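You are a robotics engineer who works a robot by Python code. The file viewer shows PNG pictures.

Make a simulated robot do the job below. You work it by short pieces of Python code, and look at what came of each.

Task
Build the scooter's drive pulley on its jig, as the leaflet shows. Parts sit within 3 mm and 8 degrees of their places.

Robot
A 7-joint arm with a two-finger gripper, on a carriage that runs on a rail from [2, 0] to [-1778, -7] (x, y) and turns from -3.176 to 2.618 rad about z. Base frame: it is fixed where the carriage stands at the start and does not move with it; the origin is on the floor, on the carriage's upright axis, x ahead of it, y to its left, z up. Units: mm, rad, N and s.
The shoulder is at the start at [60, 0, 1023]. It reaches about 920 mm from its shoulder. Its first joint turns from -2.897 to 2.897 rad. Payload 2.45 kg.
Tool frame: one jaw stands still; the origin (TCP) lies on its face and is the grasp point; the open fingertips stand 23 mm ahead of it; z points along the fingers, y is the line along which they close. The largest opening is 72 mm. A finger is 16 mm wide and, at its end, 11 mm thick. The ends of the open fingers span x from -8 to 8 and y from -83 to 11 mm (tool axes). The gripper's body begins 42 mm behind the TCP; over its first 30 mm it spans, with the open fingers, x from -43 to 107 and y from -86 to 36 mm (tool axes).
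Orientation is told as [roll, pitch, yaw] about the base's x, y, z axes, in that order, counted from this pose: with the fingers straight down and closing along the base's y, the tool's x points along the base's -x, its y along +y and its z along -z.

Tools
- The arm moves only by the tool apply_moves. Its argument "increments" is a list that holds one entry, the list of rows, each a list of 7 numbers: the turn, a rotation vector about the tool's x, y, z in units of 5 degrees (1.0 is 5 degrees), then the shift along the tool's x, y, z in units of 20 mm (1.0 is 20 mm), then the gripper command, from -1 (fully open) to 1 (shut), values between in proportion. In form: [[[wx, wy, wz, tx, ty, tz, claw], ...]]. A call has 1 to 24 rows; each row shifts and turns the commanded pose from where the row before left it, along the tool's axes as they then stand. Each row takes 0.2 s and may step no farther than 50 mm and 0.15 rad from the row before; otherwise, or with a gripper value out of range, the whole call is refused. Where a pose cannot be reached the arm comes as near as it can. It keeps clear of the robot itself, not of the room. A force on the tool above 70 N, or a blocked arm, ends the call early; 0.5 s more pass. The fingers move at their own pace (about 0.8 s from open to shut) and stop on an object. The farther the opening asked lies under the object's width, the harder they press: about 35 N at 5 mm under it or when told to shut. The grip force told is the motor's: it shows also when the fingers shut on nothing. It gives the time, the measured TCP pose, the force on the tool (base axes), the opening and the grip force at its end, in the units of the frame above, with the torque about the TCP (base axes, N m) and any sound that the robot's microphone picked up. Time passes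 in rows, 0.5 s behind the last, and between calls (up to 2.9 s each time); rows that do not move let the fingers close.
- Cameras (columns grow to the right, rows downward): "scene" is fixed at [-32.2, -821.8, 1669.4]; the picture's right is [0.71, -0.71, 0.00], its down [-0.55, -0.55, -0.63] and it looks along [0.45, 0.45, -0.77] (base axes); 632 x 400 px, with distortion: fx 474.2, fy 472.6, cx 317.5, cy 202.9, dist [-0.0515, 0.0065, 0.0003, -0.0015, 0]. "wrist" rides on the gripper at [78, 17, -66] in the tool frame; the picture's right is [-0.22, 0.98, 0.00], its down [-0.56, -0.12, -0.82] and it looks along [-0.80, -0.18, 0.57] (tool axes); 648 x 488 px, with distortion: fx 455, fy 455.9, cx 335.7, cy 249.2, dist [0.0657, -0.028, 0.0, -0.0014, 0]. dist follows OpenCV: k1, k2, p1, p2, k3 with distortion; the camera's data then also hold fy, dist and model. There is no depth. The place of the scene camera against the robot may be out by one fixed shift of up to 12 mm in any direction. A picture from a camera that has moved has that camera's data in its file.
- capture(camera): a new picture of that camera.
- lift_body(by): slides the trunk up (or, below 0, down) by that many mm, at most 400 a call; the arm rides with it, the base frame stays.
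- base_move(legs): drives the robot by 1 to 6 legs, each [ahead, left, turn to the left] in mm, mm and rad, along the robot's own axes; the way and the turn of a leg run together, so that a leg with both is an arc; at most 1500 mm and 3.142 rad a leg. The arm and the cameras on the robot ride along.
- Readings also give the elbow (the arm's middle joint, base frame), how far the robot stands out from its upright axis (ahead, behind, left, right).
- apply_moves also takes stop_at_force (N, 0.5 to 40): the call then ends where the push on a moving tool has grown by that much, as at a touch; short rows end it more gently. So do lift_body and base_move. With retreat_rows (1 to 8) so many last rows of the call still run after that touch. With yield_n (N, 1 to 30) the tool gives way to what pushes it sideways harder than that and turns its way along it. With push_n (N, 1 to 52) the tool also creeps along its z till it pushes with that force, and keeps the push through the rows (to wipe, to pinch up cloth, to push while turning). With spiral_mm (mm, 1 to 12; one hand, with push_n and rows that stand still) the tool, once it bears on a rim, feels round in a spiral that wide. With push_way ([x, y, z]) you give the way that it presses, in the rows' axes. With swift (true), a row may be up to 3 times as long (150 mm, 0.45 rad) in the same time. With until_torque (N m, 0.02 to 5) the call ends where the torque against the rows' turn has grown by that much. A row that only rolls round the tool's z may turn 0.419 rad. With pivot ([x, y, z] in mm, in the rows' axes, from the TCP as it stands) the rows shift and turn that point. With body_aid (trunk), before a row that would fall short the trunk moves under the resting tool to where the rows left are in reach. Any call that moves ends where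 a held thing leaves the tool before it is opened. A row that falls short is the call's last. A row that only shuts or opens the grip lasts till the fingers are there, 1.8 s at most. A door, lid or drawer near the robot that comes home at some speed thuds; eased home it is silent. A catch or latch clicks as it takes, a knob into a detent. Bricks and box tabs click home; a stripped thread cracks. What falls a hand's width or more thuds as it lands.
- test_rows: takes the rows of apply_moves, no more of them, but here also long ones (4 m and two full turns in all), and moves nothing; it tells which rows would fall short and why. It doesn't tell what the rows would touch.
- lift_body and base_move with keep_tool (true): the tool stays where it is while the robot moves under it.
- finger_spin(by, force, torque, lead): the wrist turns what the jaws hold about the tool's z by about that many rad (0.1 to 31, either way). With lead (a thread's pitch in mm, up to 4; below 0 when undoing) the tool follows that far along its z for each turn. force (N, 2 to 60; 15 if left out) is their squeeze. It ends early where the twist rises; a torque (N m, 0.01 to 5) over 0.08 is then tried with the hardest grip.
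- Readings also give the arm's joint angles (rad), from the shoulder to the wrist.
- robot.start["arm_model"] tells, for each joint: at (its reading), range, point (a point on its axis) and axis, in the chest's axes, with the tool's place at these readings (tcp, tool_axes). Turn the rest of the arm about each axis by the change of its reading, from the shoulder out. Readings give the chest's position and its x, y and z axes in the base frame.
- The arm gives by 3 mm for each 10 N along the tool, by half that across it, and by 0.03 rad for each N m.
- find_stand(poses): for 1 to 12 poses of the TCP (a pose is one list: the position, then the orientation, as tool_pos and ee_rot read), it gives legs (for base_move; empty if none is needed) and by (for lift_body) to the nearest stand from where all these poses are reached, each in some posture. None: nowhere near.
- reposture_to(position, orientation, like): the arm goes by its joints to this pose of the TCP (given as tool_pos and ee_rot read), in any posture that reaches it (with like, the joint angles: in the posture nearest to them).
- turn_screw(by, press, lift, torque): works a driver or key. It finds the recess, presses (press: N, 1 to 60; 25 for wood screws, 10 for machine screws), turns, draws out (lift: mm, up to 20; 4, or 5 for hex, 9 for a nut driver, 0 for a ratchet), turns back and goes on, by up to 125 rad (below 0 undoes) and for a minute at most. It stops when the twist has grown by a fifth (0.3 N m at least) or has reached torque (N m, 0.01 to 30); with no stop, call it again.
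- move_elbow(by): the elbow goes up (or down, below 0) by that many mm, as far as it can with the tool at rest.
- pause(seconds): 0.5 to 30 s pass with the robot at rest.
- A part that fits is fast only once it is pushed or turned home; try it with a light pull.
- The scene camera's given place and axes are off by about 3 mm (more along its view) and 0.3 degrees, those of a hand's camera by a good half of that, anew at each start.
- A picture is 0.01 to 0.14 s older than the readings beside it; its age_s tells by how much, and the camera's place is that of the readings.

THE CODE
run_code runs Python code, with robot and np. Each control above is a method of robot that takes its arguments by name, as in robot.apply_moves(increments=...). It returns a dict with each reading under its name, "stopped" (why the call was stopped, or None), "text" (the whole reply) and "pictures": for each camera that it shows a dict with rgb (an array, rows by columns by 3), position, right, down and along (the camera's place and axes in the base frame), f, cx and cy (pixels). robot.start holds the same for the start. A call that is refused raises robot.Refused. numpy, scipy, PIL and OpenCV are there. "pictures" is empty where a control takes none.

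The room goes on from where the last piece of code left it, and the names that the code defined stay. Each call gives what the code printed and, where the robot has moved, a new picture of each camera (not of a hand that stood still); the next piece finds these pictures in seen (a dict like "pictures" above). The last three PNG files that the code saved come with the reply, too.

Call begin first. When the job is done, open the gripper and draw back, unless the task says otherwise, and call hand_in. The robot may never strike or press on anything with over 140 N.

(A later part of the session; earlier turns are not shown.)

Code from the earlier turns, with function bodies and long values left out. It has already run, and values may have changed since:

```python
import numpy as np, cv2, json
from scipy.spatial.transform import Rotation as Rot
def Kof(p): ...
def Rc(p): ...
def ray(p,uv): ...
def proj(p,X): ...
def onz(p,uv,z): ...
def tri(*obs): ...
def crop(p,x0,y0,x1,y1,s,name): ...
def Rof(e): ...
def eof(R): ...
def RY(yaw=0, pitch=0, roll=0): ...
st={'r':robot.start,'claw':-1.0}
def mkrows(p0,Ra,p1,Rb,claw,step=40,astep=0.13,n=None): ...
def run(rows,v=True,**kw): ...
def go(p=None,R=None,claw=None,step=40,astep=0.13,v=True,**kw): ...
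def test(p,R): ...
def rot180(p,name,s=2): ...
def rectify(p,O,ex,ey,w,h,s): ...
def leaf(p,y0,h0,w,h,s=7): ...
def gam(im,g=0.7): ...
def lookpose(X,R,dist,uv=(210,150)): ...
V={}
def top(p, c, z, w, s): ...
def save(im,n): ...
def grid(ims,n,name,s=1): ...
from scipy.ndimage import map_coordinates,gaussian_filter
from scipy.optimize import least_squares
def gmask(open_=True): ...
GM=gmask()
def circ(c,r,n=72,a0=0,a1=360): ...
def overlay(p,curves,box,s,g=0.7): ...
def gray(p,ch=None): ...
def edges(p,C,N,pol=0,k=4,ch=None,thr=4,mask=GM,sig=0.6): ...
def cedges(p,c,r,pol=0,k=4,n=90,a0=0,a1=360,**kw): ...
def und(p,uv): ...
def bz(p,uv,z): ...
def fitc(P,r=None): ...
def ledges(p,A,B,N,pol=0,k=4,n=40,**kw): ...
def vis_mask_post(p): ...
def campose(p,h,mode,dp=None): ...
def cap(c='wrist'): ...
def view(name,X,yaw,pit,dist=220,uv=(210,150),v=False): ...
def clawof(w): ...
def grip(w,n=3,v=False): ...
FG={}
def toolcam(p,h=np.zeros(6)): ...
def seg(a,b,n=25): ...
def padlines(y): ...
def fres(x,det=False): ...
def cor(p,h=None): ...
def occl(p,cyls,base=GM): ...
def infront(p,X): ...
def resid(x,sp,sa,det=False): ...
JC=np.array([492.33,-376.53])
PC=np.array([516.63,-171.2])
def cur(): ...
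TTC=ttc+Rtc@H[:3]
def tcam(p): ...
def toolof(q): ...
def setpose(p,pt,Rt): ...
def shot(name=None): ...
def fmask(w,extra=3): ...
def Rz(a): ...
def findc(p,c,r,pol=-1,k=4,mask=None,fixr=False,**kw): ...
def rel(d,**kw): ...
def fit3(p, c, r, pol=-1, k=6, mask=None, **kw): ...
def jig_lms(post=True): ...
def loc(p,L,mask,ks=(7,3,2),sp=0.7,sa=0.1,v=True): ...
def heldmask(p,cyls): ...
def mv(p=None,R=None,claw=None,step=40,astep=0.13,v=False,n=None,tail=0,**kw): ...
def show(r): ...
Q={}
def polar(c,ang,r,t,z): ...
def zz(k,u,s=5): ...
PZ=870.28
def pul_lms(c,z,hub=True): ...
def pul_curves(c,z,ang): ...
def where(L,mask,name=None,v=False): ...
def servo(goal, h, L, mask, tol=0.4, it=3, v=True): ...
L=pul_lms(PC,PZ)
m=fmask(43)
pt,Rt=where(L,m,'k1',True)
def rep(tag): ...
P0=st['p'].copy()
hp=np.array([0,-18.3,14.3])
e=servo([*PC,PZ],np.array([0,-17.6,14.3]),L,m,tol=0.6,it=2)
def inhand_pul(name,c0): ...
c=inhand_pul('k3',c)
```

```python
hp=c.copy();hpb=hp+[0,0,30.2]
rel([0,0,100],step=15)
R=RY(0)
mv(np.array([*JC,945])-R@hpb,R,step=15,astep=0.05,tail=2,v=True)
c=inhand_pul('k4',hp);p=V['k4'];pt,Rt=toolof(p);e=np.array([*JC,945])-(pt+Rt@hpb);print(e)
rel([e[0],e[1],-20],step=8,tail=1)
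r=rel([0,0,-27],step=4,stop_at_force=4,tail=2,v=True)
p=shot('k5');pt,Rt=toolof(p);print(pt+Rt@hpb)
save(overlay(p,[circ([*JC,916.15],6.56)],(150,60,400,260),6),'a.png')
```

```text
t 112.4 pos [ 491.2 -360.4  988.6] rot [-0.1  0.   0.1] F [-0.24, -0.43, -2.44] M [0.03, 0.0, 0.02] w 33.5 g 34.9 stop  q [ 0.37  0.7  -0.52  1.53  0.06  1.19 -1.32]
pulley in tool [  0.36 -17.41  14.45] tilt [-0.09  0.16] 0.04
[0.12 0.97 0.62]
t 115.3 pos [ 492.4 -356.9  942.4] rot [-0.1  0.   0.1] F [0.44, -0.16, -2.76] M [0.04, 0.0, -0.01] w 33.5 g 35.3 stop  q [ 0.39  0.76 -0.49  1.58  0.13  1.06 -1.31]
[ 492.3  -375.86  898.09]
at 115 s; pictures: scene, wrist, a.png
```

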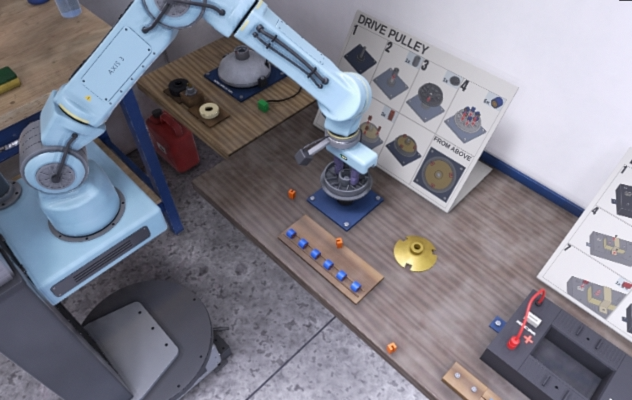

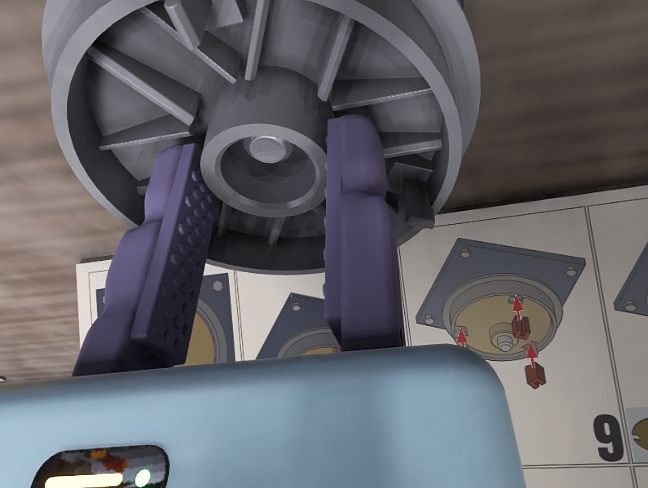

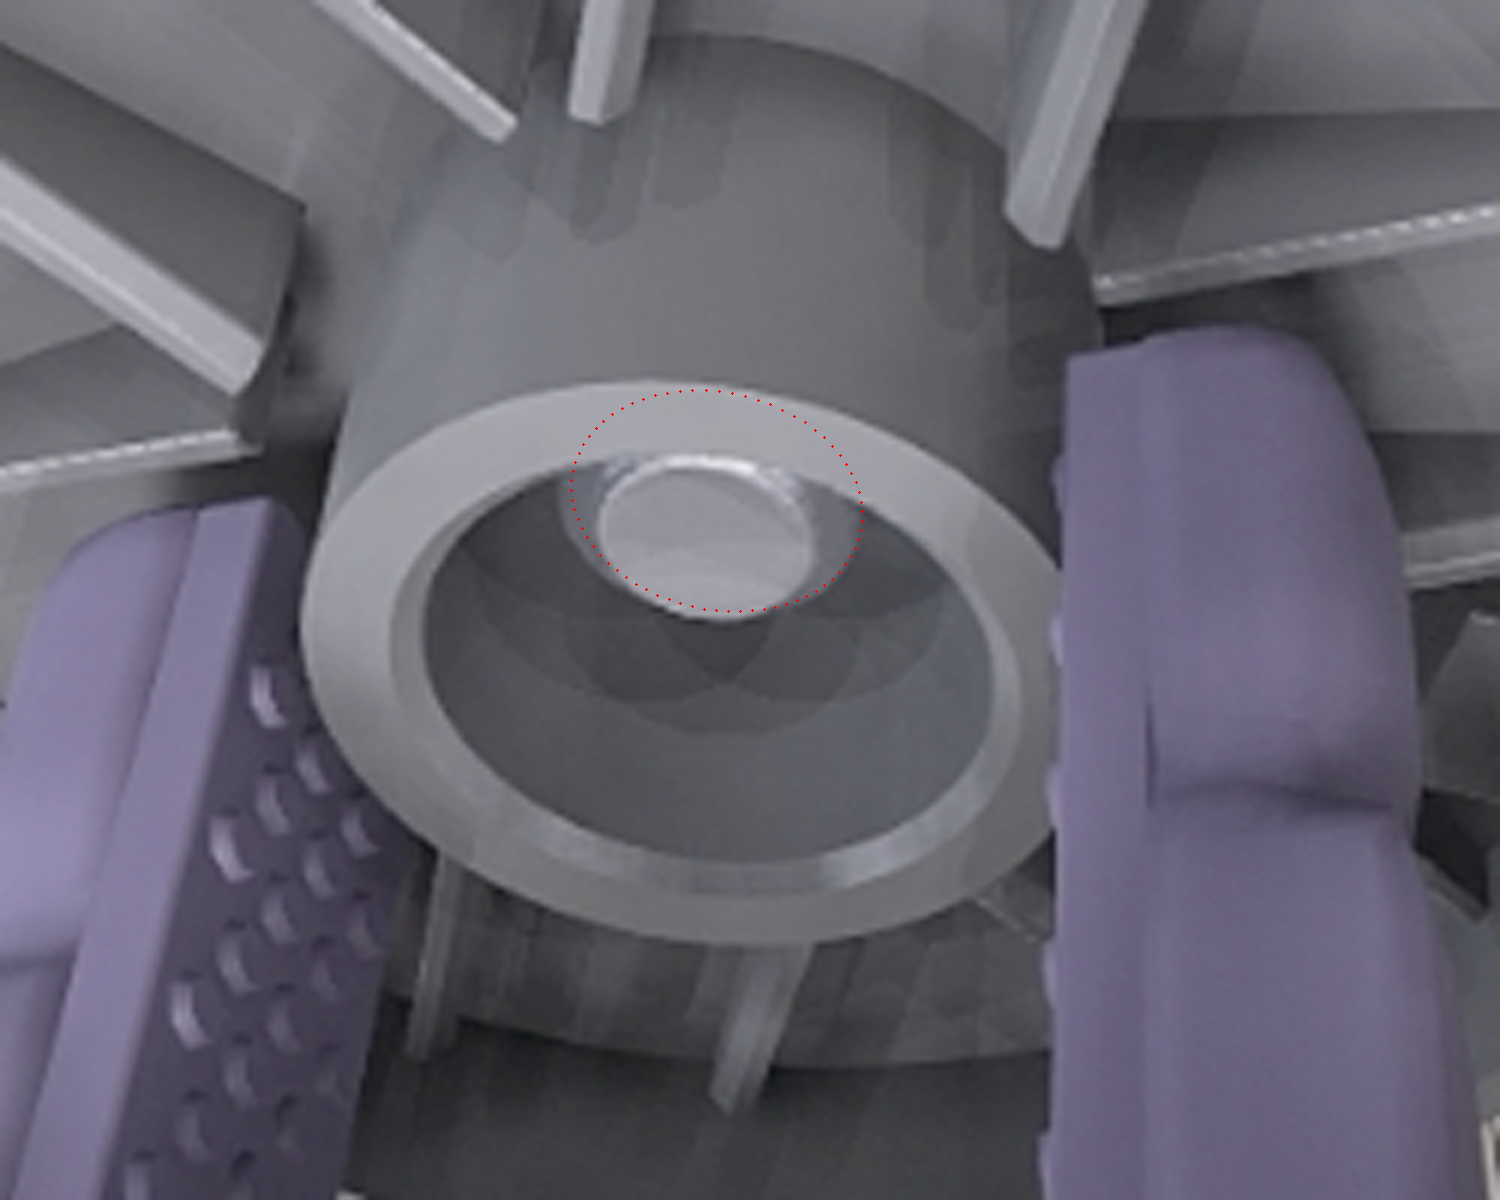

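```python
r=rel([0,-0.7,-2],tail=1)
r=rel([0,0,-14],step=1.5,stop_at_force=7,tail=3,v=True)
if not r['stopped']:
    F=np.array(r['mean force']);r=rel([F[0]*0.15,F[1]*0.15,-17],step=3,stop_at_force=7,tail=3,v=True)
if not r['stopped']:
    F=np.array(r['mean force']);r=rel([F[0]*0.15,F[1]*0.15,-10],step=1.2,stop_at_force=6,tail=3,v=True)
p=shot('k6');pt,Rt=toolof(p);print(pt+Rt@hpb);c=inhand_pul('k6',hp)
```

```text
t 118.8 pos [ 492.9 -359.5  926.5] rot [-0.1  0.   0.1] F [-0.07, -0.13, -2.8] M [0.05, 0.02, 0.03] w 33.5 g 35.0 stop  q [ 0.39  0.78 -0.48  1.59  0.15  1.03 -1.31]
t 120.8 pos [ 492.  -359.7  909.5] rot [-0.1  0.   0.1] F [0.03, 0.01, -2.64] M [0.05, 0.0, 0.07] w 33.5 g 35.4 stop  q [ 0.39  0.81 -0.48  1.6   0.2   1.   -1.32]
t 123.0 pos [ 492.3 -360.   904.7] rot [-0.1  0.   0.1] F [-0.3, 0.0, -3.2] M [0.02, 0.02, -0.01] w 33.5 g 34.9 stop stopped in row 9: the force on the tool changed by as much a q [ 0.39  0.82 -0.48  1.6   0.2   0.98 -1.32]
[ 492.35 -377.41  860.17]
pulley in tool [  0.36 -17.41  14.45] tilt [-0.07  0.11] 0.04
at 123 s; pictures: scene, wrist
```

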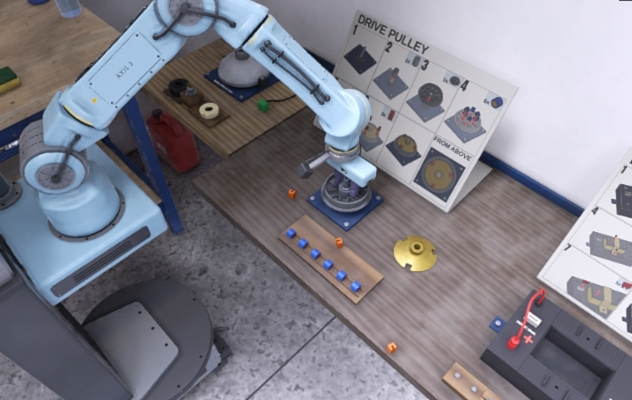

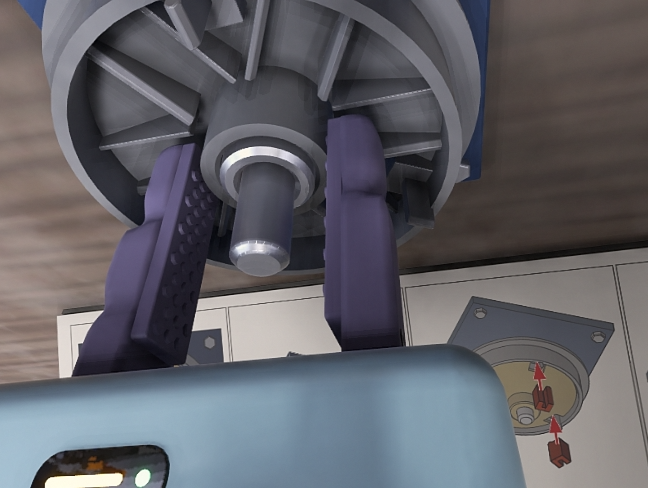

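```python
rel([0,0,-0.6]);grip(42,n=3,v=True);rel([0,2,0]);rel([0,0,70],step=15);grip(72)
PJ=JC.copy();PZJ=890.3
def lookat(name,X,yaw,pit,dist=220,uv=(210,150)):
    R=RY(yaw,pit);mv(lookpose(X,R,dist,uv),R,tail=2);return shot(name)
def wall_score(q,c,z,ang,mask):
    g=gaussian_filter(gray(q),0.6);s=[]
    for i in range(6):
        for t in(-9,9):
            f=lambda dt:proj(q,seg(polar(c,ang+30+60*i,21,t+dt,z-10.2),polar(c,ang+30+60*i,43,t+dt,z-10.2),16))
            u0,u1,u2=f(0),f(-1.6),f(1.6);ok=(u0[:,0]>2)&(u0[:,0]<645)&(u0[:,1]>2)&(u0[:,1]<485)
            ok[ok]=mask[u0[ok,1].astype(int),u0[ok,0].astype(int)]==0
            I=lambda u:map_coordinates(g,[u[ok,1],u[ok,0]],order=1)
            s+=list(I(u0)-0.5*(I(u1)+I(u2)))
    return np.mean(s)
def wall_angle(q,c,z,a0,mask,rng=6):
    A=a0+np.arange(-rng,rng+.01,0.2);s=[wall_score(q,c,z,a,mask) for a in A];return A[int(np.argmax(s))],max(s)
ims=[]
for nm,yaw in (('m0',0),('m1',-70)):
    p=lookat(nm,[*JC,885],yaw,30,225)
    q=loc(p,pul_lms(PJ,PZJ),occl(p,[(JC,12.5,890,893),(JC,8,890,919)]));
    qj=loc(p,jig_lms(),occl(p,[(JC,57,862,872),(JC,50,872,891)]) ^ occl(p,[(JC,9,914,918)],GM*0));
    print(findc(qj,[*JC,PZJ],48.88),findc(qj,[*JC,PZJ],45.81,1),wall_angle(q,PJ,PZJ,180,GM))
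    ims.append(overlay(q,pul_curves(PJ,PZJ,180),(70,10,340,280),3))
grid(ims,2,'a.png')
```

```text
t 124.3 pos [ 492.4 -360.   904.8] rot [-0.1  0.   0.1] F [0.29, 0.43, -0.44] M [0.03, 0.01, 0.01] w 41.8 g 0.1 stop  q [ 0.39  0.82 -0.48  1.6   0.2   0.99 -1.32]
   c 115 0.01 0.04;   c 117 -0.02 0.05;   c 63 -0.0 0.03;
   corr [ 0.3   1.32  0.3   0.03 -0.02  0.01]
   l 7 0.0 0.13;   l 20 0.02 0.06;   l 8 -0.07 0.08;   c 56 -0.2 0.25;
   corr [-1.31 -0.12 -1.01 -0.08 -0.93  0.04]
(array([ 492.33, -377.63,  890.3 ]), np.float64(48.672150492879936), np.float64(0.12300260290665932), 87) (array([ 492.33, -377.61,  890.3 ]), np.float64(45.63838389956827), np.float64(0.11047741333084105), 88) (np.float64(179.8), np.float64(51.41859657070322))
   c 113 -0.01 0.04;   c 113 -0.0 0.04;   c 62 -0.0 0.04;
   corr [-1.15  1.81  0.18  0.02  0.01 -0.01]
   l 8 -0.02 0.09;   l 12 -0.05 0.19;   c 56 -0.1 0.3;
   corr [ 4.81  1.97  0.44 -0.03  1.32 -0.03]
(array([ 494.93, -377.04,  890.3 ]), np.float64(49.574907433007986), np.float64(0.19288985682024062), 84) (array([ 495.  , -377.04,  890.3 ]), np.float64(46.432915540266364), np.float64(0.17731732727865435), 86) (np.float64(179.8), np.float64(61.928354121764976))
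at 132 s; pictures: scene, wrist, a.png
```

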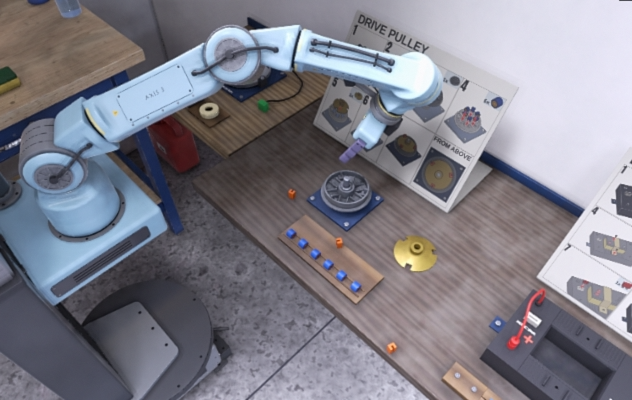

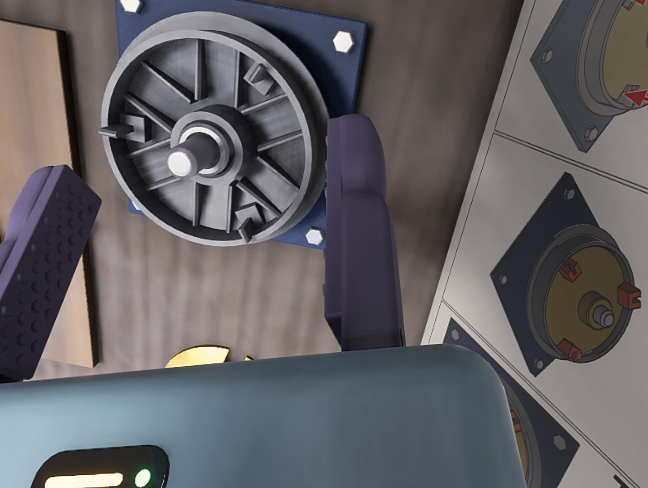

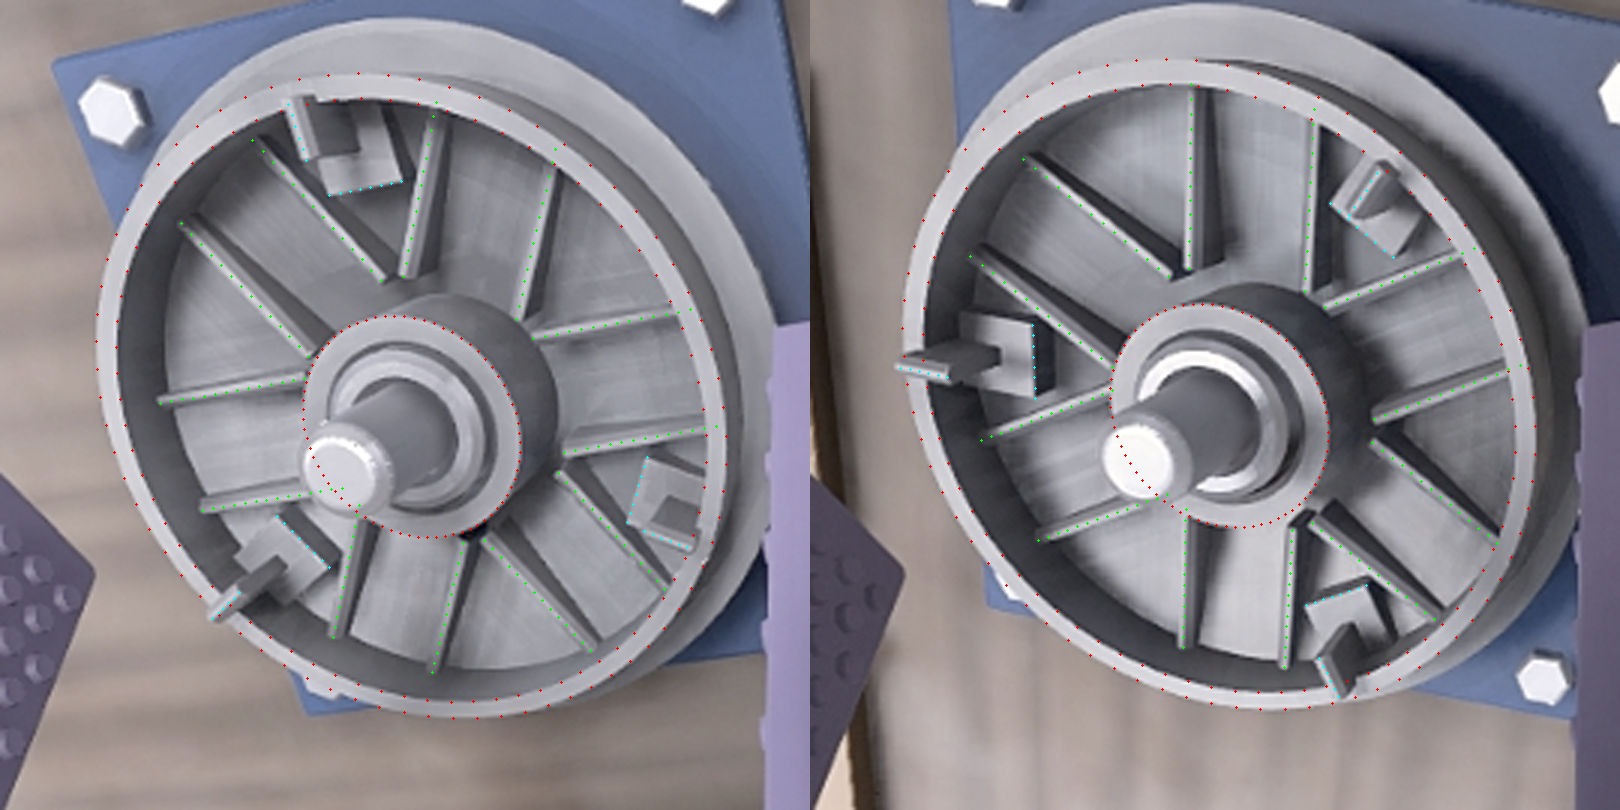

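```python
PJ=np.array([492.5,-377.8]);PA=179.8
# side view of a wall face: rectify on the wall's plane (pulley still on the table in Q views; k1 close view)
def wallview(q,c,z,a,t,s=14):
    O_=polar(c,a,12,t,z+4);return gam(rectify(q,O_,Rz(a)[:,0],[0,0,-1],40,34,s),0.55)
def gridlines(im,s,x0,y0,dy=-1):
    im=im.copy()
    for x in range(0,int(im.shape[1]/s)+1):
        if (x0+x)%5==0: cv2.line(im,(x*s,0),(x*s,12),(255,0,0),1);cv2.putText(im,str(x0+x),(x*s-8,26),0,0.45,(255,0,0))
    for y in range(0,int(im.shape[0]/s)+1):
        if (y0+dy*y)%2==0: cv2.line(im,(0,y*s),(12,y*s),(255,0,0),1);cv2.putText(im,str(y0+dy*y),(14,y*s+4),0,0.4,(255,0,0))
    return im
qk=loc(V['k0'],pul_lms(PC,PZ),fmask(43),v=False)
ims=[wallview(qk,PC,PZ,70.4,-8),wallview(qk,PC,PZ,70.4,10),wallview(qk,PC,PZ,250.4,8),wallview(Q['p1b'],PC,PZ,190.4,-10),wallview(Q['p1b'],PC,PZ,250.4,8),wallview(Q['p1b'],PC,PZ,10.4,-8)]
grid([gridlines(i,14,12,4) for i in ims],3,'a.png')
# finger back outline
t=tcam(FG[15]);
def onx(t,uv,x):
    o,d=ray(t,uv);return o+d*(x-o[0])/d[0]
for u in [(362,115),(372,122),(378,135),(383,155),(386,180),(386,195),(392,215),(398,260)]:
    print(u,[onx(t,u,x)[1:] for x in (4,0,-4,-8)])
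ims=[gridlines(gam(rectify(tcam(FG[w]),[x,-w-25,-10],[0,1,0],[0,0,1],32,38,14)),14,-25,-10,1) for w,x in((15,8),(30,8),(50,8))]
grid(ims,3,'b.png')
```

```text
(362, 115) [array([ 8.33, 27.09]), array([ 7.79, 32.1 ]), array([ 7.25, 37.11]), array([ 6.7 , 42.12])]
(372, 122) [array([10.79, 23.74]), array([10.38, 28.58]), array([ 9.97, 33.41]), array([ 9.55, 38.25])]
(378, 135) [array([12.07, 18.62]), array([11.72, 23.19]), array([11.37, 27.75]), array([11.03, 32.32])]
(383, 155) [array([12.91, 11.47]), array([12.6 , 15.66]), array([12.3 , 19.86]), array([12.  , 24.05])]
(386, 180) [array([13.14,  3.38]), array([12.85,  7.15]), array([12.56, 10.92]), array([12.27, 14.69])]
(386, 195) [array([12.88, -1.08]), array([12.57,  2.46]), array([12.27,  6.  ]), array([11.96,  9.53])]
(392, 215) [array([13.81, -6.93]), array([13.56, -3.7 ]), array([13.3 , -0.47]), array([13.04,  2.76])]
(398, 260) [array([ 14.22, -18.53]), array([ 13.99, -15.9 ]), array([ 13.75, -13.28]), array([ 13.52, -10.65])]
at 132 s; pictures: a.png, b.png
```

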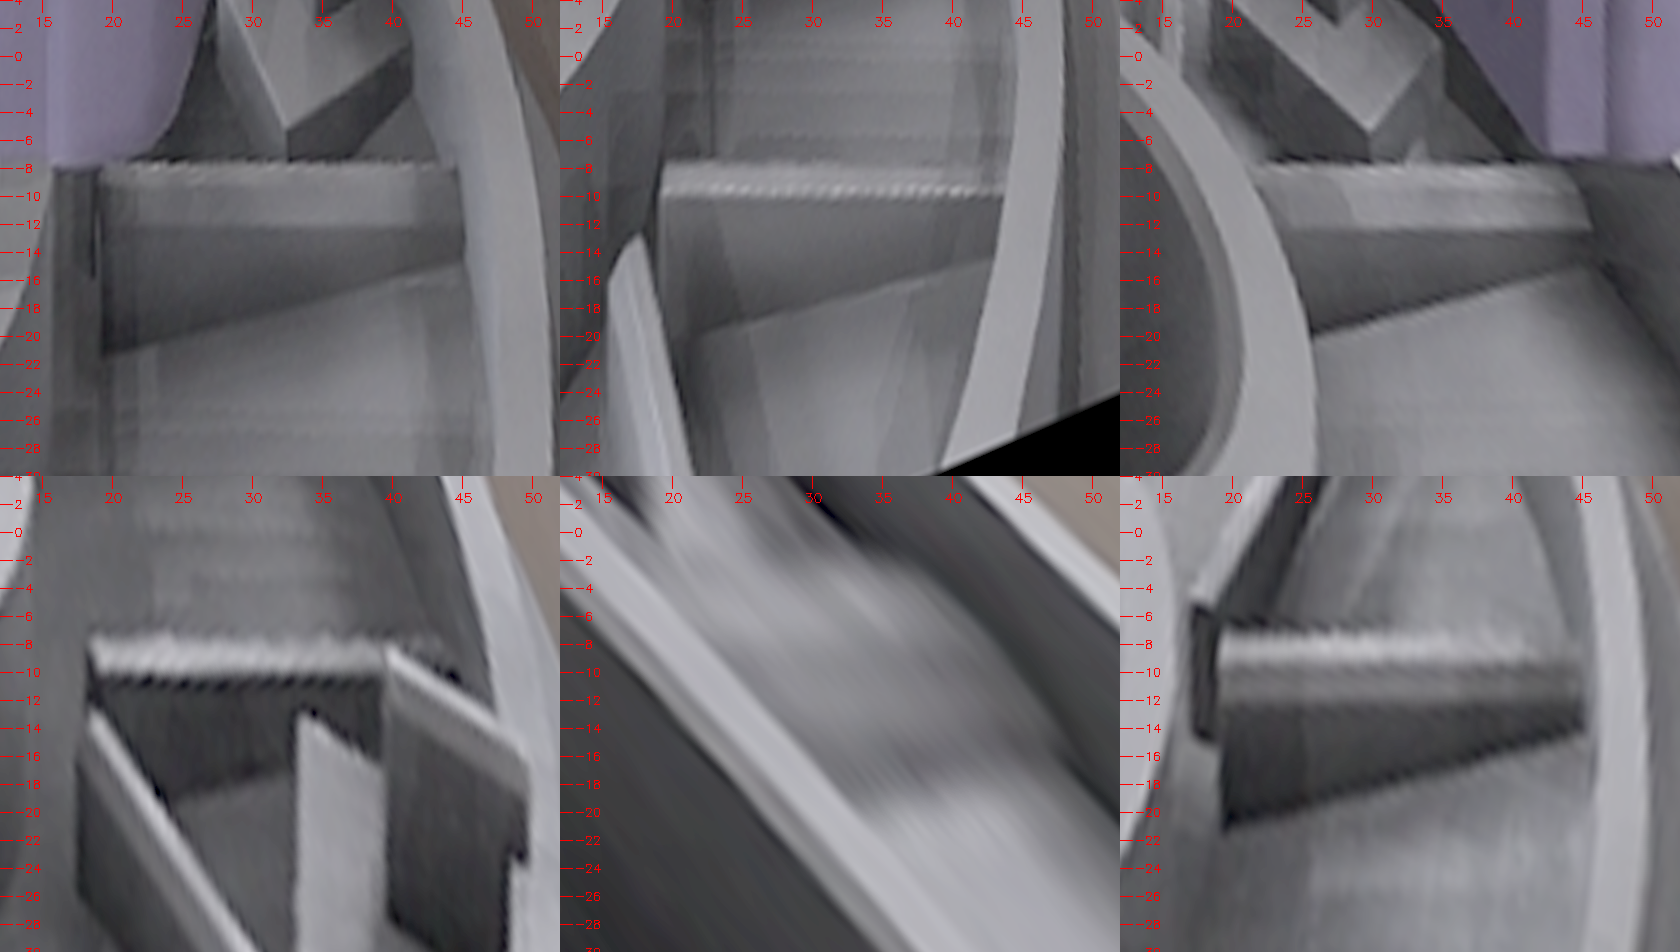

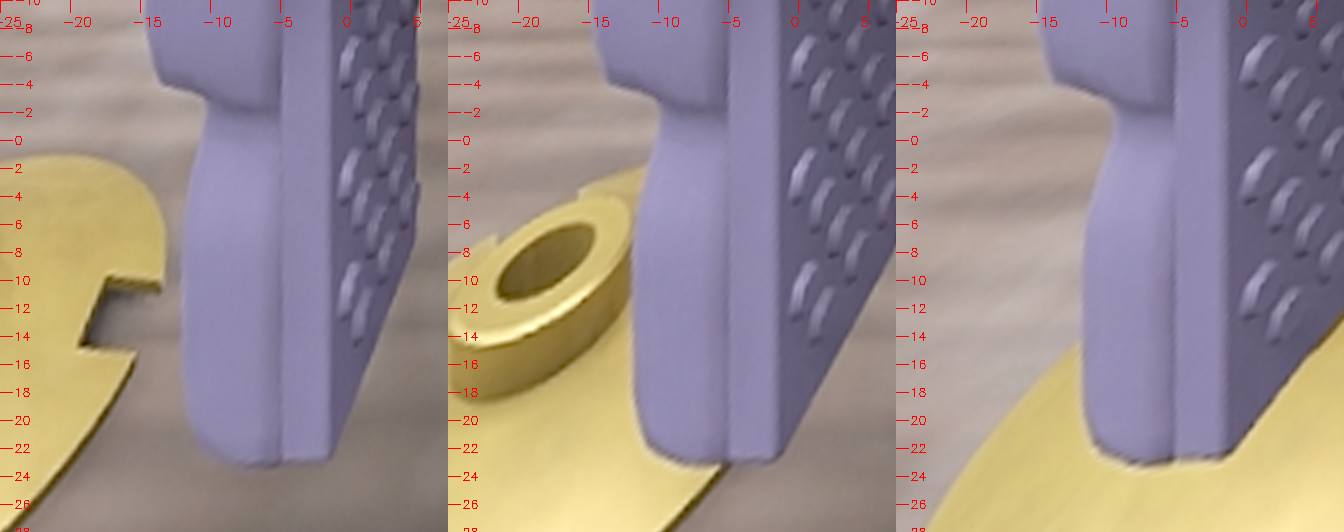

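```python
def sil_edges(p,X,ch,k,mask,thr=5,sp=3,pol=-1):
    uv=proj(p,X).astype('f4');hull=cv2.convexHull(uv)[:,0].astype(float);c=hull.mean(0)
    g=gaussian_filter(gray(p,ch) if not callable(ch) else ch(p['rgb'].astype(float)),0.6);ts=np.arange(-k,k+.01,0.1);U=[];Nn=[]
    d=np.roll(hull,-1,0)-hull;Ls=np.linalg.norm(d,axis=1);cs=np.r_[0,np.cumsum(Ls)]
    for s_ in np.arange(0,cs[-1],sp):
        i=min(np.searchsorted(cs,s_,'right')-1,len(Ls)-1)
        if Ls[i]<1e-6:continue
        u=hull[i]+d[i]*(s_-cs[i])/Ls[i];n=np.array([d[i,1],-d[i,0]])/Ls[i];n*=np.sign(n@(u-c))
        if not(k+1<u[0]<g.shape[1]-k-2 and k+1<u[1]<g.shape[0]-k-2) or (mask is not None and mask[int(u[1]),int(u[0])]):continue
        P=u+ts[:,None]*n
        dd=pol*(map_coordinates(g,[P[:,1]+.5*n[1],P[:,0]+.5*n[0]],order=1)-map_coordinates(g,[P[:,1]-.5*n[1],P[:,0]-.5*n[0]],order=1));j=dd.argmax()
        if dd[j]<thr or j<3 or j>len(ts)-4:continue
        lo=max(0,j-10);hi=min(len(ts),j+11);w=np.clip(dd[lo:hi]-0.6*dd[j],0,None);U.append(u+n*(w@ts[lo:hi])/w.sum());Nn.append(n)
    return np.array(U).reshape(-1,2),np.array(Nn).reshape(-1,2)
def sil_fit(ps,model,x0,sig,ch,masks,ks=(8,4,2.5,2),v=True):
    x0=np.array(x0,float);x=x0.copy();sig=np.array(sig,float)
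    for k in ks:
        ob=[sil_edges(p,model(x),ch,k,m) for p,m in zip(ps,masks)]
        def f(x):
            X=model(x);return np.concatenate([((U*N).sum(1)-(N@proj(p,X).T).max(1))/0.5 for p,(U,N) in zip(ps,ob) if len(U)]+[(x-x0)/sig])
        o=least_squares(f,x,loss='soft_l1',x_scale=np.minimum(sig,1));x=o.x
    if v:print('  fit',x,'n',[len(U) for U,N in ob],'med px',(np.median(abs(o.fun))*0.5).round(2))
    return x
tt=np.linspace(0,2*np.pi,48,endpoint=False)
def roller(x):
    cx,cy,cz,yaw,roll,r,l=x;b=0.8
    P=np.vstack([np.c_[rr*np.cos(tt),np.full(48,yy),rr*np.sin(tt)] for rr,yy in((r,l/2-b),(r,b-l/2),(r-b,l/2),(r-b,-l/2))])
    return P@(Rz(yaw)@Rot.from_euler('x',roll,degrees=True).as_matrix()).T+[cx,cy,cz]
BLUE=[-1,0,1]
RP=[np.array([337,-369.2-36*i,854.6]) for i in range(6)]
rel([0,0,30]);grip(22);R=RY(0)
hr=np.array([0,-8.8,28.])
mv(RP[5]+[0,0,90]-R@hr,R);mv(RP[5]+[0,0,16]-R@hr,R,step=20,tail=2);p=shot('n0')
for i in (3,4,5):
    ps=[Q['r1'],Q['r2'],Q['r3']]+([p] if i==5 else []);x=sil_fit(ps,roller,[*RP[i],0,0,10,15],[3,3,3,3,1,1,1],BLUE,[GM]*3+[fmask(22)])
for i in (0,1,2):
    ps=[Q['r0'],Q['r1'],Q['r3']];sil_fit(ps,roller,[*RP[i],0,0,10,15],[3,3,3,3,1,1,1],BLUE,[GM]*3)
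x=sil_fit([p],roller,[*RP[5],0,0,10,15],[3,3,0.5,3,0.1,1,1],BLUE,[fmask(22)])
save(overlay(p,[roller(x)],(200,20,400,180),6),'a.png')
```

```text
fit [ 336.88 -475.88  858.83   -1.34   -0.51    8.68   11.63] n [43, 44, 10] med px 0.38
  fit [ 337.03 -510.03  858.9     0.24    0.35    8.71   14.24] n [51, 52, 12] med px 0.28
  fit [ 338.88 -547.63  855.39   -1.11   -2.17    8.7    14.76] n [49, 23, 18, 48] med px 0.32
  fit [ 336.95 -367.75  855.74   -0.23   -7.46    8.83   15.92] n [53, 46, 51] med px 0.45
  fit [ 336.78 -403.    857.65    0.44   -0.17    8.79   14.45] n [52, 51, 24] med px 0.18
  fit [ 337.22 -439.74  856.05   -1.99   -4.8     8.87   14.92] n [52, 39, 40] med px 0.34
  fit [ 336.36 -548.28  854.58   -3.64    0.     11.31   11.68] n [47] med px 0.25
at 137 s; pictures: scene, wrist, a.png
```

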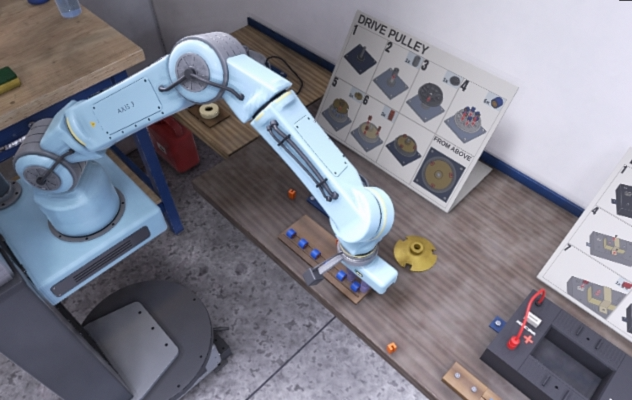

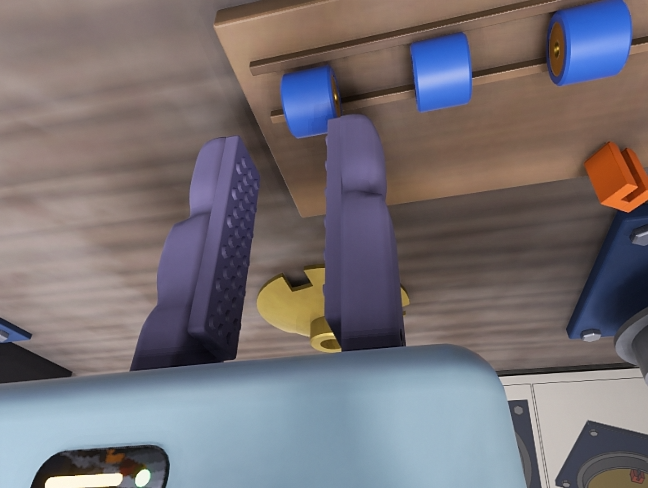

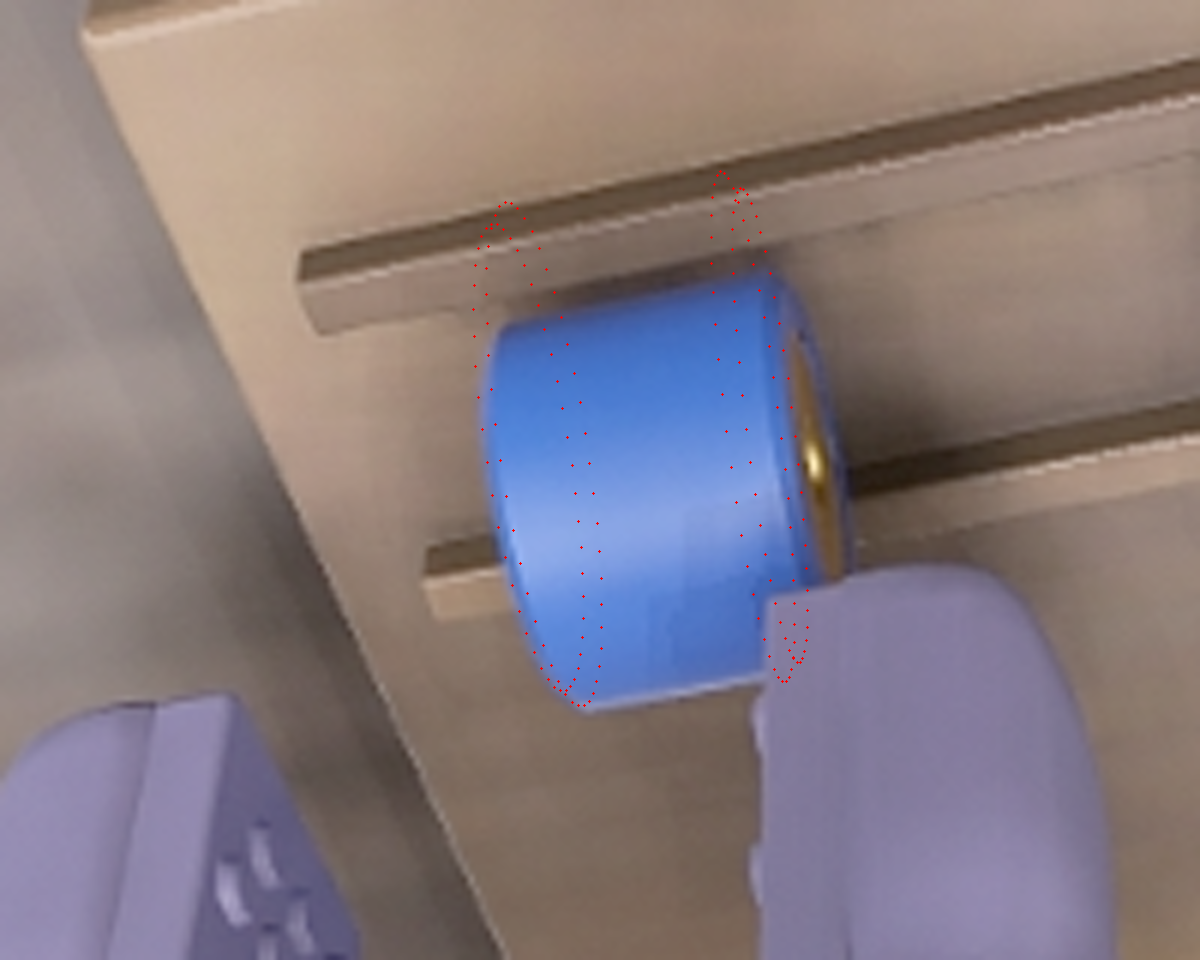

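```python
def filled(p,X,chf,thr,grow=12,mask=None):
    s=chf(p['rgb'].astype(float));uv=proj(p,X);roi=np.zeros(s.shape,'u1');cv2.fillConvexPoly(roi,cv2.convexHull(uv.astype('i4')),1);core=roi.copy()
    roi=cv2.dilate(roi,np.ones((2*grow+1,2*grow+1),'u1'));b=((s>thr)&(roi>0)).astype('u1')
    if mask is not None:b[mask>0]=0
    n,lab=cv2.connectedComponents(b)
    out=s.copy()
    if n>1:
        j=1+np.argmax([((lab==i)&(core>0)).sum() for i in range(1,n)]);yy,xx=np.nonzero(lab==j);h=np.zeros(s.shape,'u1');cv2.fillConvexPoly(h,cv2.convexHull(np.c_[xx,yy].astype('i4')),1)
        h=cv2.erode(h,np.ones((3,3),'u1'));out[h>0]=1e3
    q=dict(p);q['rgb']=np.repeat(np.clip(out,-1e3,2*thr)[...,None],3,2);return q
bluef=lambda im:im[...,2]-im[...,0]+20
def fit_roller(ps,masks,x0,sig,v=True):
    fs=[filled(p,roller(x0),bluef,62,mask=m) for p,m in zip(ps,masks)];return sil_fit(fs,roller,x0,sig,None,masks,ks=(12,5,3,2),v=v)
for i in range(6):
    ps=[Q['r1'],Q['r3']]+([Q['r0']] if i<3 else [Q['r2']])+([p] if i>2 else [])
    x=fit_roller(ps,[GM]*3+[fmask(22)],[*RP[i],0,0,9,14.5],[3,3,3,3,.3,1,1]);RP[i]=x[:3]
xs=[fit_roller([p],[fmask(22)],[*RP[i],0,0,9,14.5],[3,3,0.5,3,0.1,1,1]) for i in (3,4,5)]
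save(overlay(p,[roller(x) for x in xs],(250,0,648,160),4),'a.png')
```

```text
fit [ 336.17 -367.85  860.63   -1.96   -7.67    8.7    12.86] n [58, 16, 47] med px 0.29
  fit [ 336.1  -402.73  862.22   -0.27   -5.89    8.62   11.41] n [48, 13, 46] med px 0.21
  fit [ 336.79 -439.27  858.55   -2.08   -8.04    8.6    13.49] n [38, 21, 47] med px 0.27
  fit [ 335.96 -475.86  857.7    -1.05   -1.71    8.19   13.37] n [34, 9, 45, 51] med px 0.4
  fit [ 335.95 -511.59  857.31   -1.45   -1.73    8.63   13.3 ] n [24, 10, 39, 80] med px 0.33
  fit [ 338.95 -548.69  855.22   -1.17   -0.55    8.86   12.57] n [48, 17, 19, 55] med px 0.3
  fit [ 335.35 -475.82  857.64    2.51    0.05    8.75   13.08] n [78] med px 0.36
  fit [ 335.95 -511.58  857.28    0.66    0.01    8.68   13.82] n [81] med px 0.12
  fit [ 338.96 -548.69  855.18   -1.55   -0.02    8.79   12.56] n [56] med px 0.28
at 137 s; pictures: a.png
```

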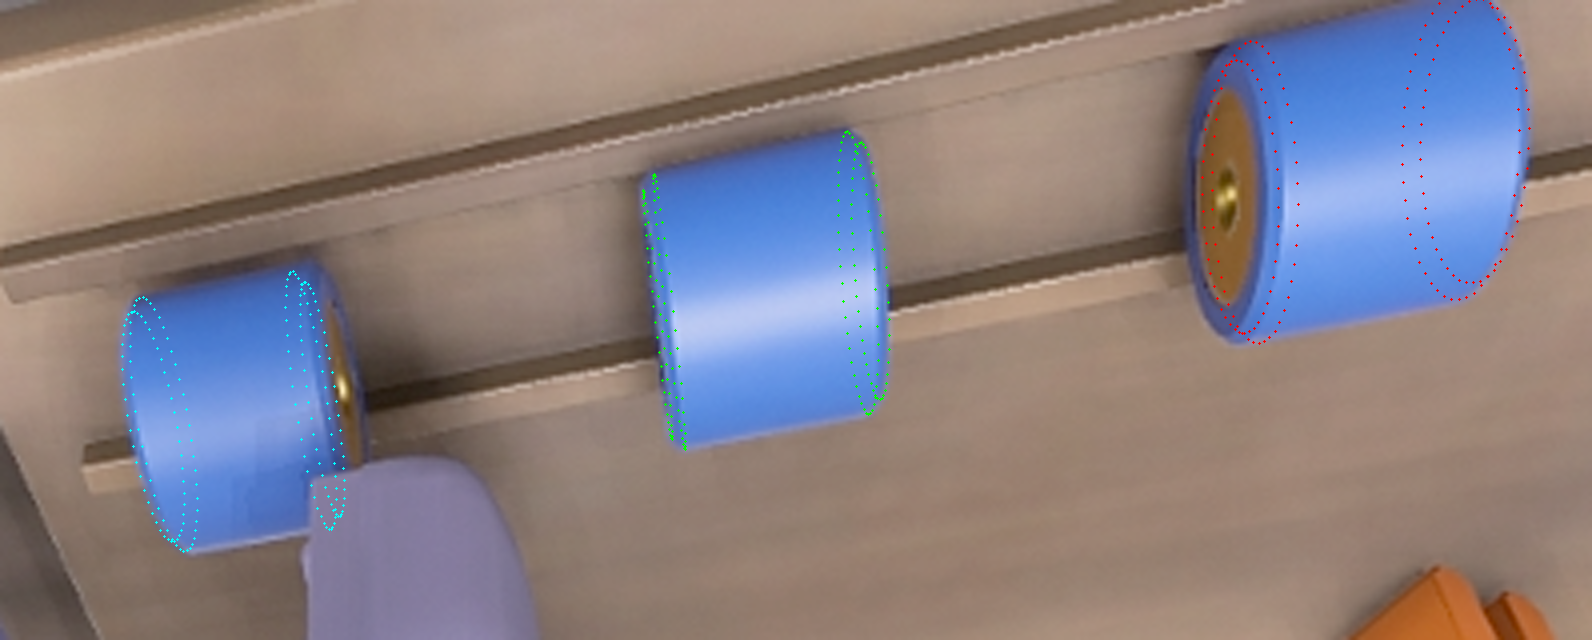

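```python
bluef=lambda im:300*(im[...,2]-im[...,0])/(im[...,2]+im[...,0]+20)+35
def fit_roller(ps,masks,x0,sig,v=True,thr=50):
    fs=[filled(p,roller(x0),bluef,thr,mask=m) for p,m in zip(ps,masks)];return sil_fit(fs,roller,x0,sig,None,masks,ks=(12,5,3,2),v=v)
for i in range(6):
    ps=[Q['r1'],Q['r3']]+([Q['r0']] if i<3 else [Q['r2']])+([p] if i>2 else [])
    x=fit_roller(ps,[GM]*3+[fmask(22)],[RP[i][0],RP[i][1],855,0,0,9,14],[3,3,3,3,.05,1,1]);RP[i]=x[:3]
xs=[fit_roller([p],[fmask(22)],[RP[i][0],RP[i][1],855,0,0,9,14],[3,3,0.1,3,0.1,1,1]) for i in (3,4,5)]
save(overlay(p,[roller(x) for x in xs],(250,0,648,160),4),'a.png')
save(np.clip(bluef(p['rgb'].astype(float))[0:160,250:648]*1.2,0,255).astype('u1').repeat(4,0).repeat(4,1),'b.png')
```

```text
fit [ 336.48 -367.28  858.96   -0.34   -0.02    9.05   14.05] n [63, 23, 51] med px 0.2
  fit [ 336.66 -402.73  858.72    0.53    0.01    9.09   13.99] n [57, 20, 52] med px 0.16
  fit [ 337.2  -439.66  856.55    5.8    -0.      8.75   15.11] n [34, 36, 53] med px 0.45
  fit [ 336.16 -475.83  856.47    0.99   -0.02    9.     14.16] n [27, 16, 54, 84] med px 0.26
  fit [ 336.63 -511.55  856.21    0.54   -0.02    8.99   14.28] n [44, 11, 42, 84] med px 0.32
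  fit [ 338.09 -547.41  856.28    1.16    0.      9.01   14.31] n [47, 8, 43, 61] med px 0.39
  fit [ 337.22 -475.23  855.      1.19   -0.02    9.12   14.41] n [84] med px 0.18
  fit [ 337.48 -511.44  855.      0.67   -0.04    9.12   14.45] n [84] med px 0.12
  fit [ 338.97 -547.74  855.      0.83    0.02    9.09   14.46] n [61] med px 0.15
at 137 s; pictures: a.png, b.png
```

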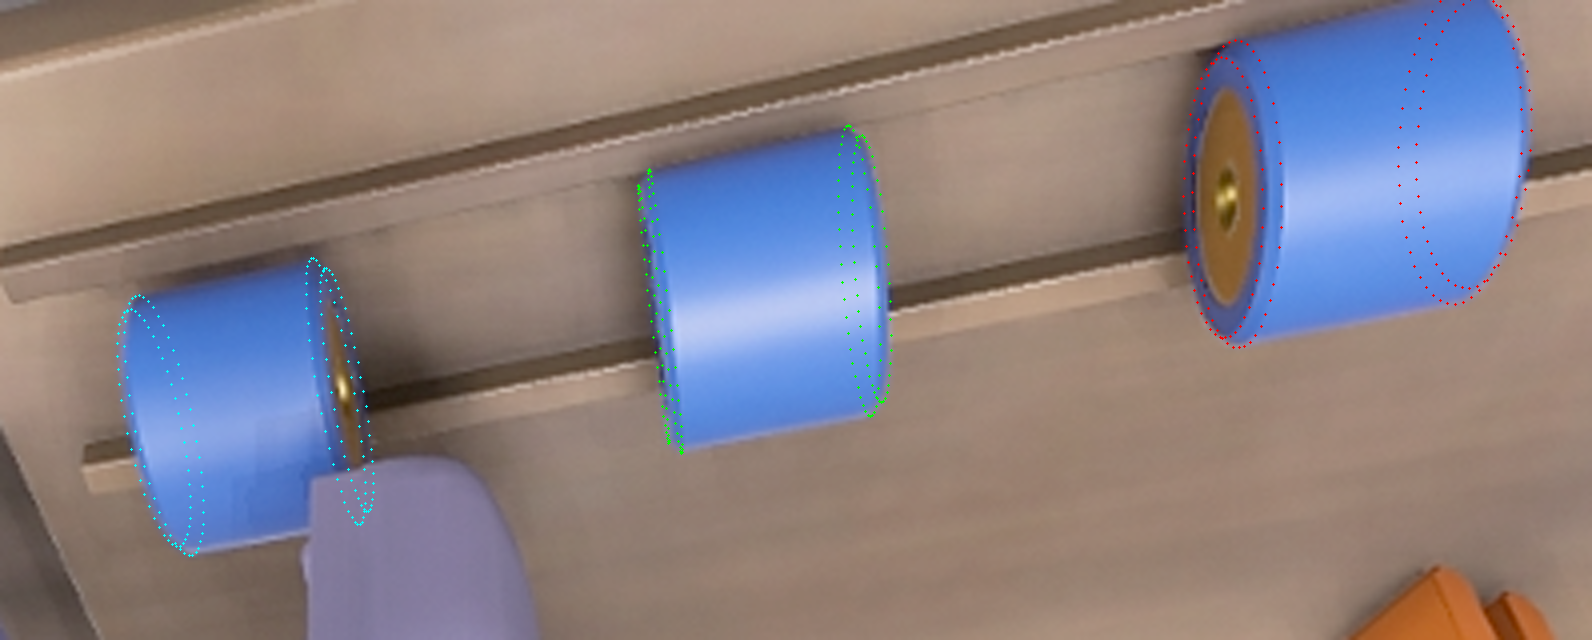

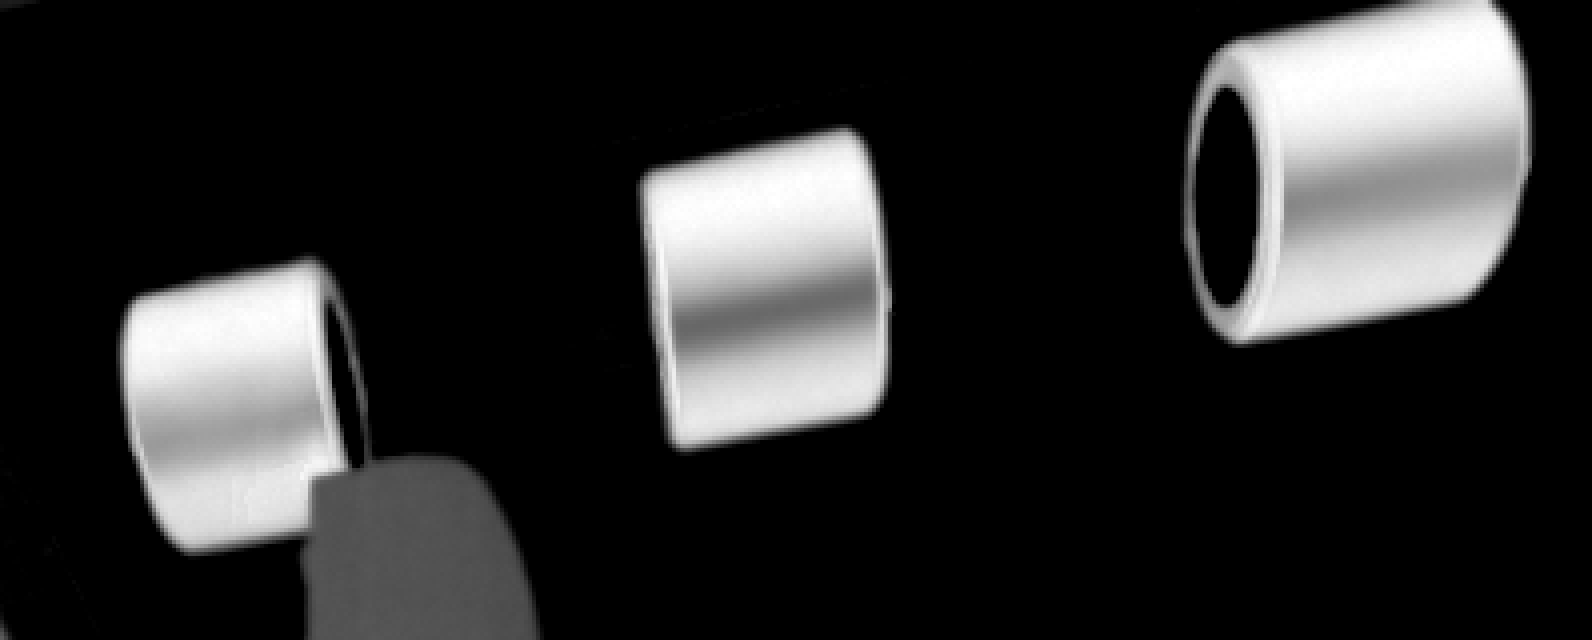

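```python
def roller_in_tool(name,c0,yaw0=0,sz=0.4,v=False):
    # fit in world frame of the shot, then express in tool frame
    p=shot(name);pt,Rt=toolof(p)
    x=fit_roller([p],[fmask(p['w'],2)],[*c0,yaw0,0,9.1,14.4],[3,3,sz,3,0.1,0.04,0.08],v=v)
    return Rt.T@(x[:3]-pt),x,p
def held_roller(name,h0,v=True):
    p=shot(name);t=tcam(p)
    x=fit_roller([t],[fmask(p['w'],2)],[*h0,0,0,9.1,14.4],[1.5,0.3,1.5,0.3,1,0.04,0.08],v=v);return x,p
def pick_roller(i,xoff):
    R=RY(0);want=np.array([xoff,-8.7,26.5]);c=RP[i].copy();c[2]=855
    grip(21,n=2)
    mv(c+[0,0,10]-R@want,R,step=20,tail=1)
    for it in range(3):
        h,x,p=roller_in_tool('rp',c);c[:2]=x[:2];e=h-(want+[0,0,10]);print('  hover err',e,'yaw',x[3].round(1))
        if np.hypot(*e[:2])<0.7 or it==2:break
        rel(R@e,tail=1)
    r=rel(R@(h-want),step=3,stop_at_force=4,tail=1)
    if r['stopped']: return None
    for it in range(3):
        h,x,p=roller_in_tool('rp',c);e=h-want;print('  down err',e)
        if (abs(e[0])<0.7 and -0.7<e[1]<0.9 and abs(e[2])<0.7) or it==2:break
        rel(R@e*0.8,tail=1)
    r=grip(16.5,n=1);r=grip(0,n=4,v=True)
    rel([0,0,6],step=3);rel([0,0,30],step=15,tail=1)
    x,p=held_roller('rh',[h[0],-7.4,h[2]]);save(overlay(tcam(p),[roller(x)],(220,50,400,200),6),'a.png')
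    return x[:3]
hr=pick_roller(5,1.2);print(hr,st['r']['gripper_width'])
```

```text
hover err [-0.27 -0.23 -1.01] yaw 1.2
  down err [-0.1   0.07  0.05]
t 141.4 pos [ 340.8 -539.6  882. ] rot [ 0.  -0.1  0. ] F [0.15, -0.09, 0.17] M [0.04, 0.0, 0.01] w 12.9 g 34.8 stop  q [ 0.8   0.96 -0.53  1.4   0.25  1.09 -1.76]
  fit [ 1.08 -7.35 26.35 -0.21 -0.38  9.08 14.48] n [36] med px 0.09
[ 1.08 -7.35 26.35] 12.9
at 143 s; pictures: scene, wrist, a.png
```

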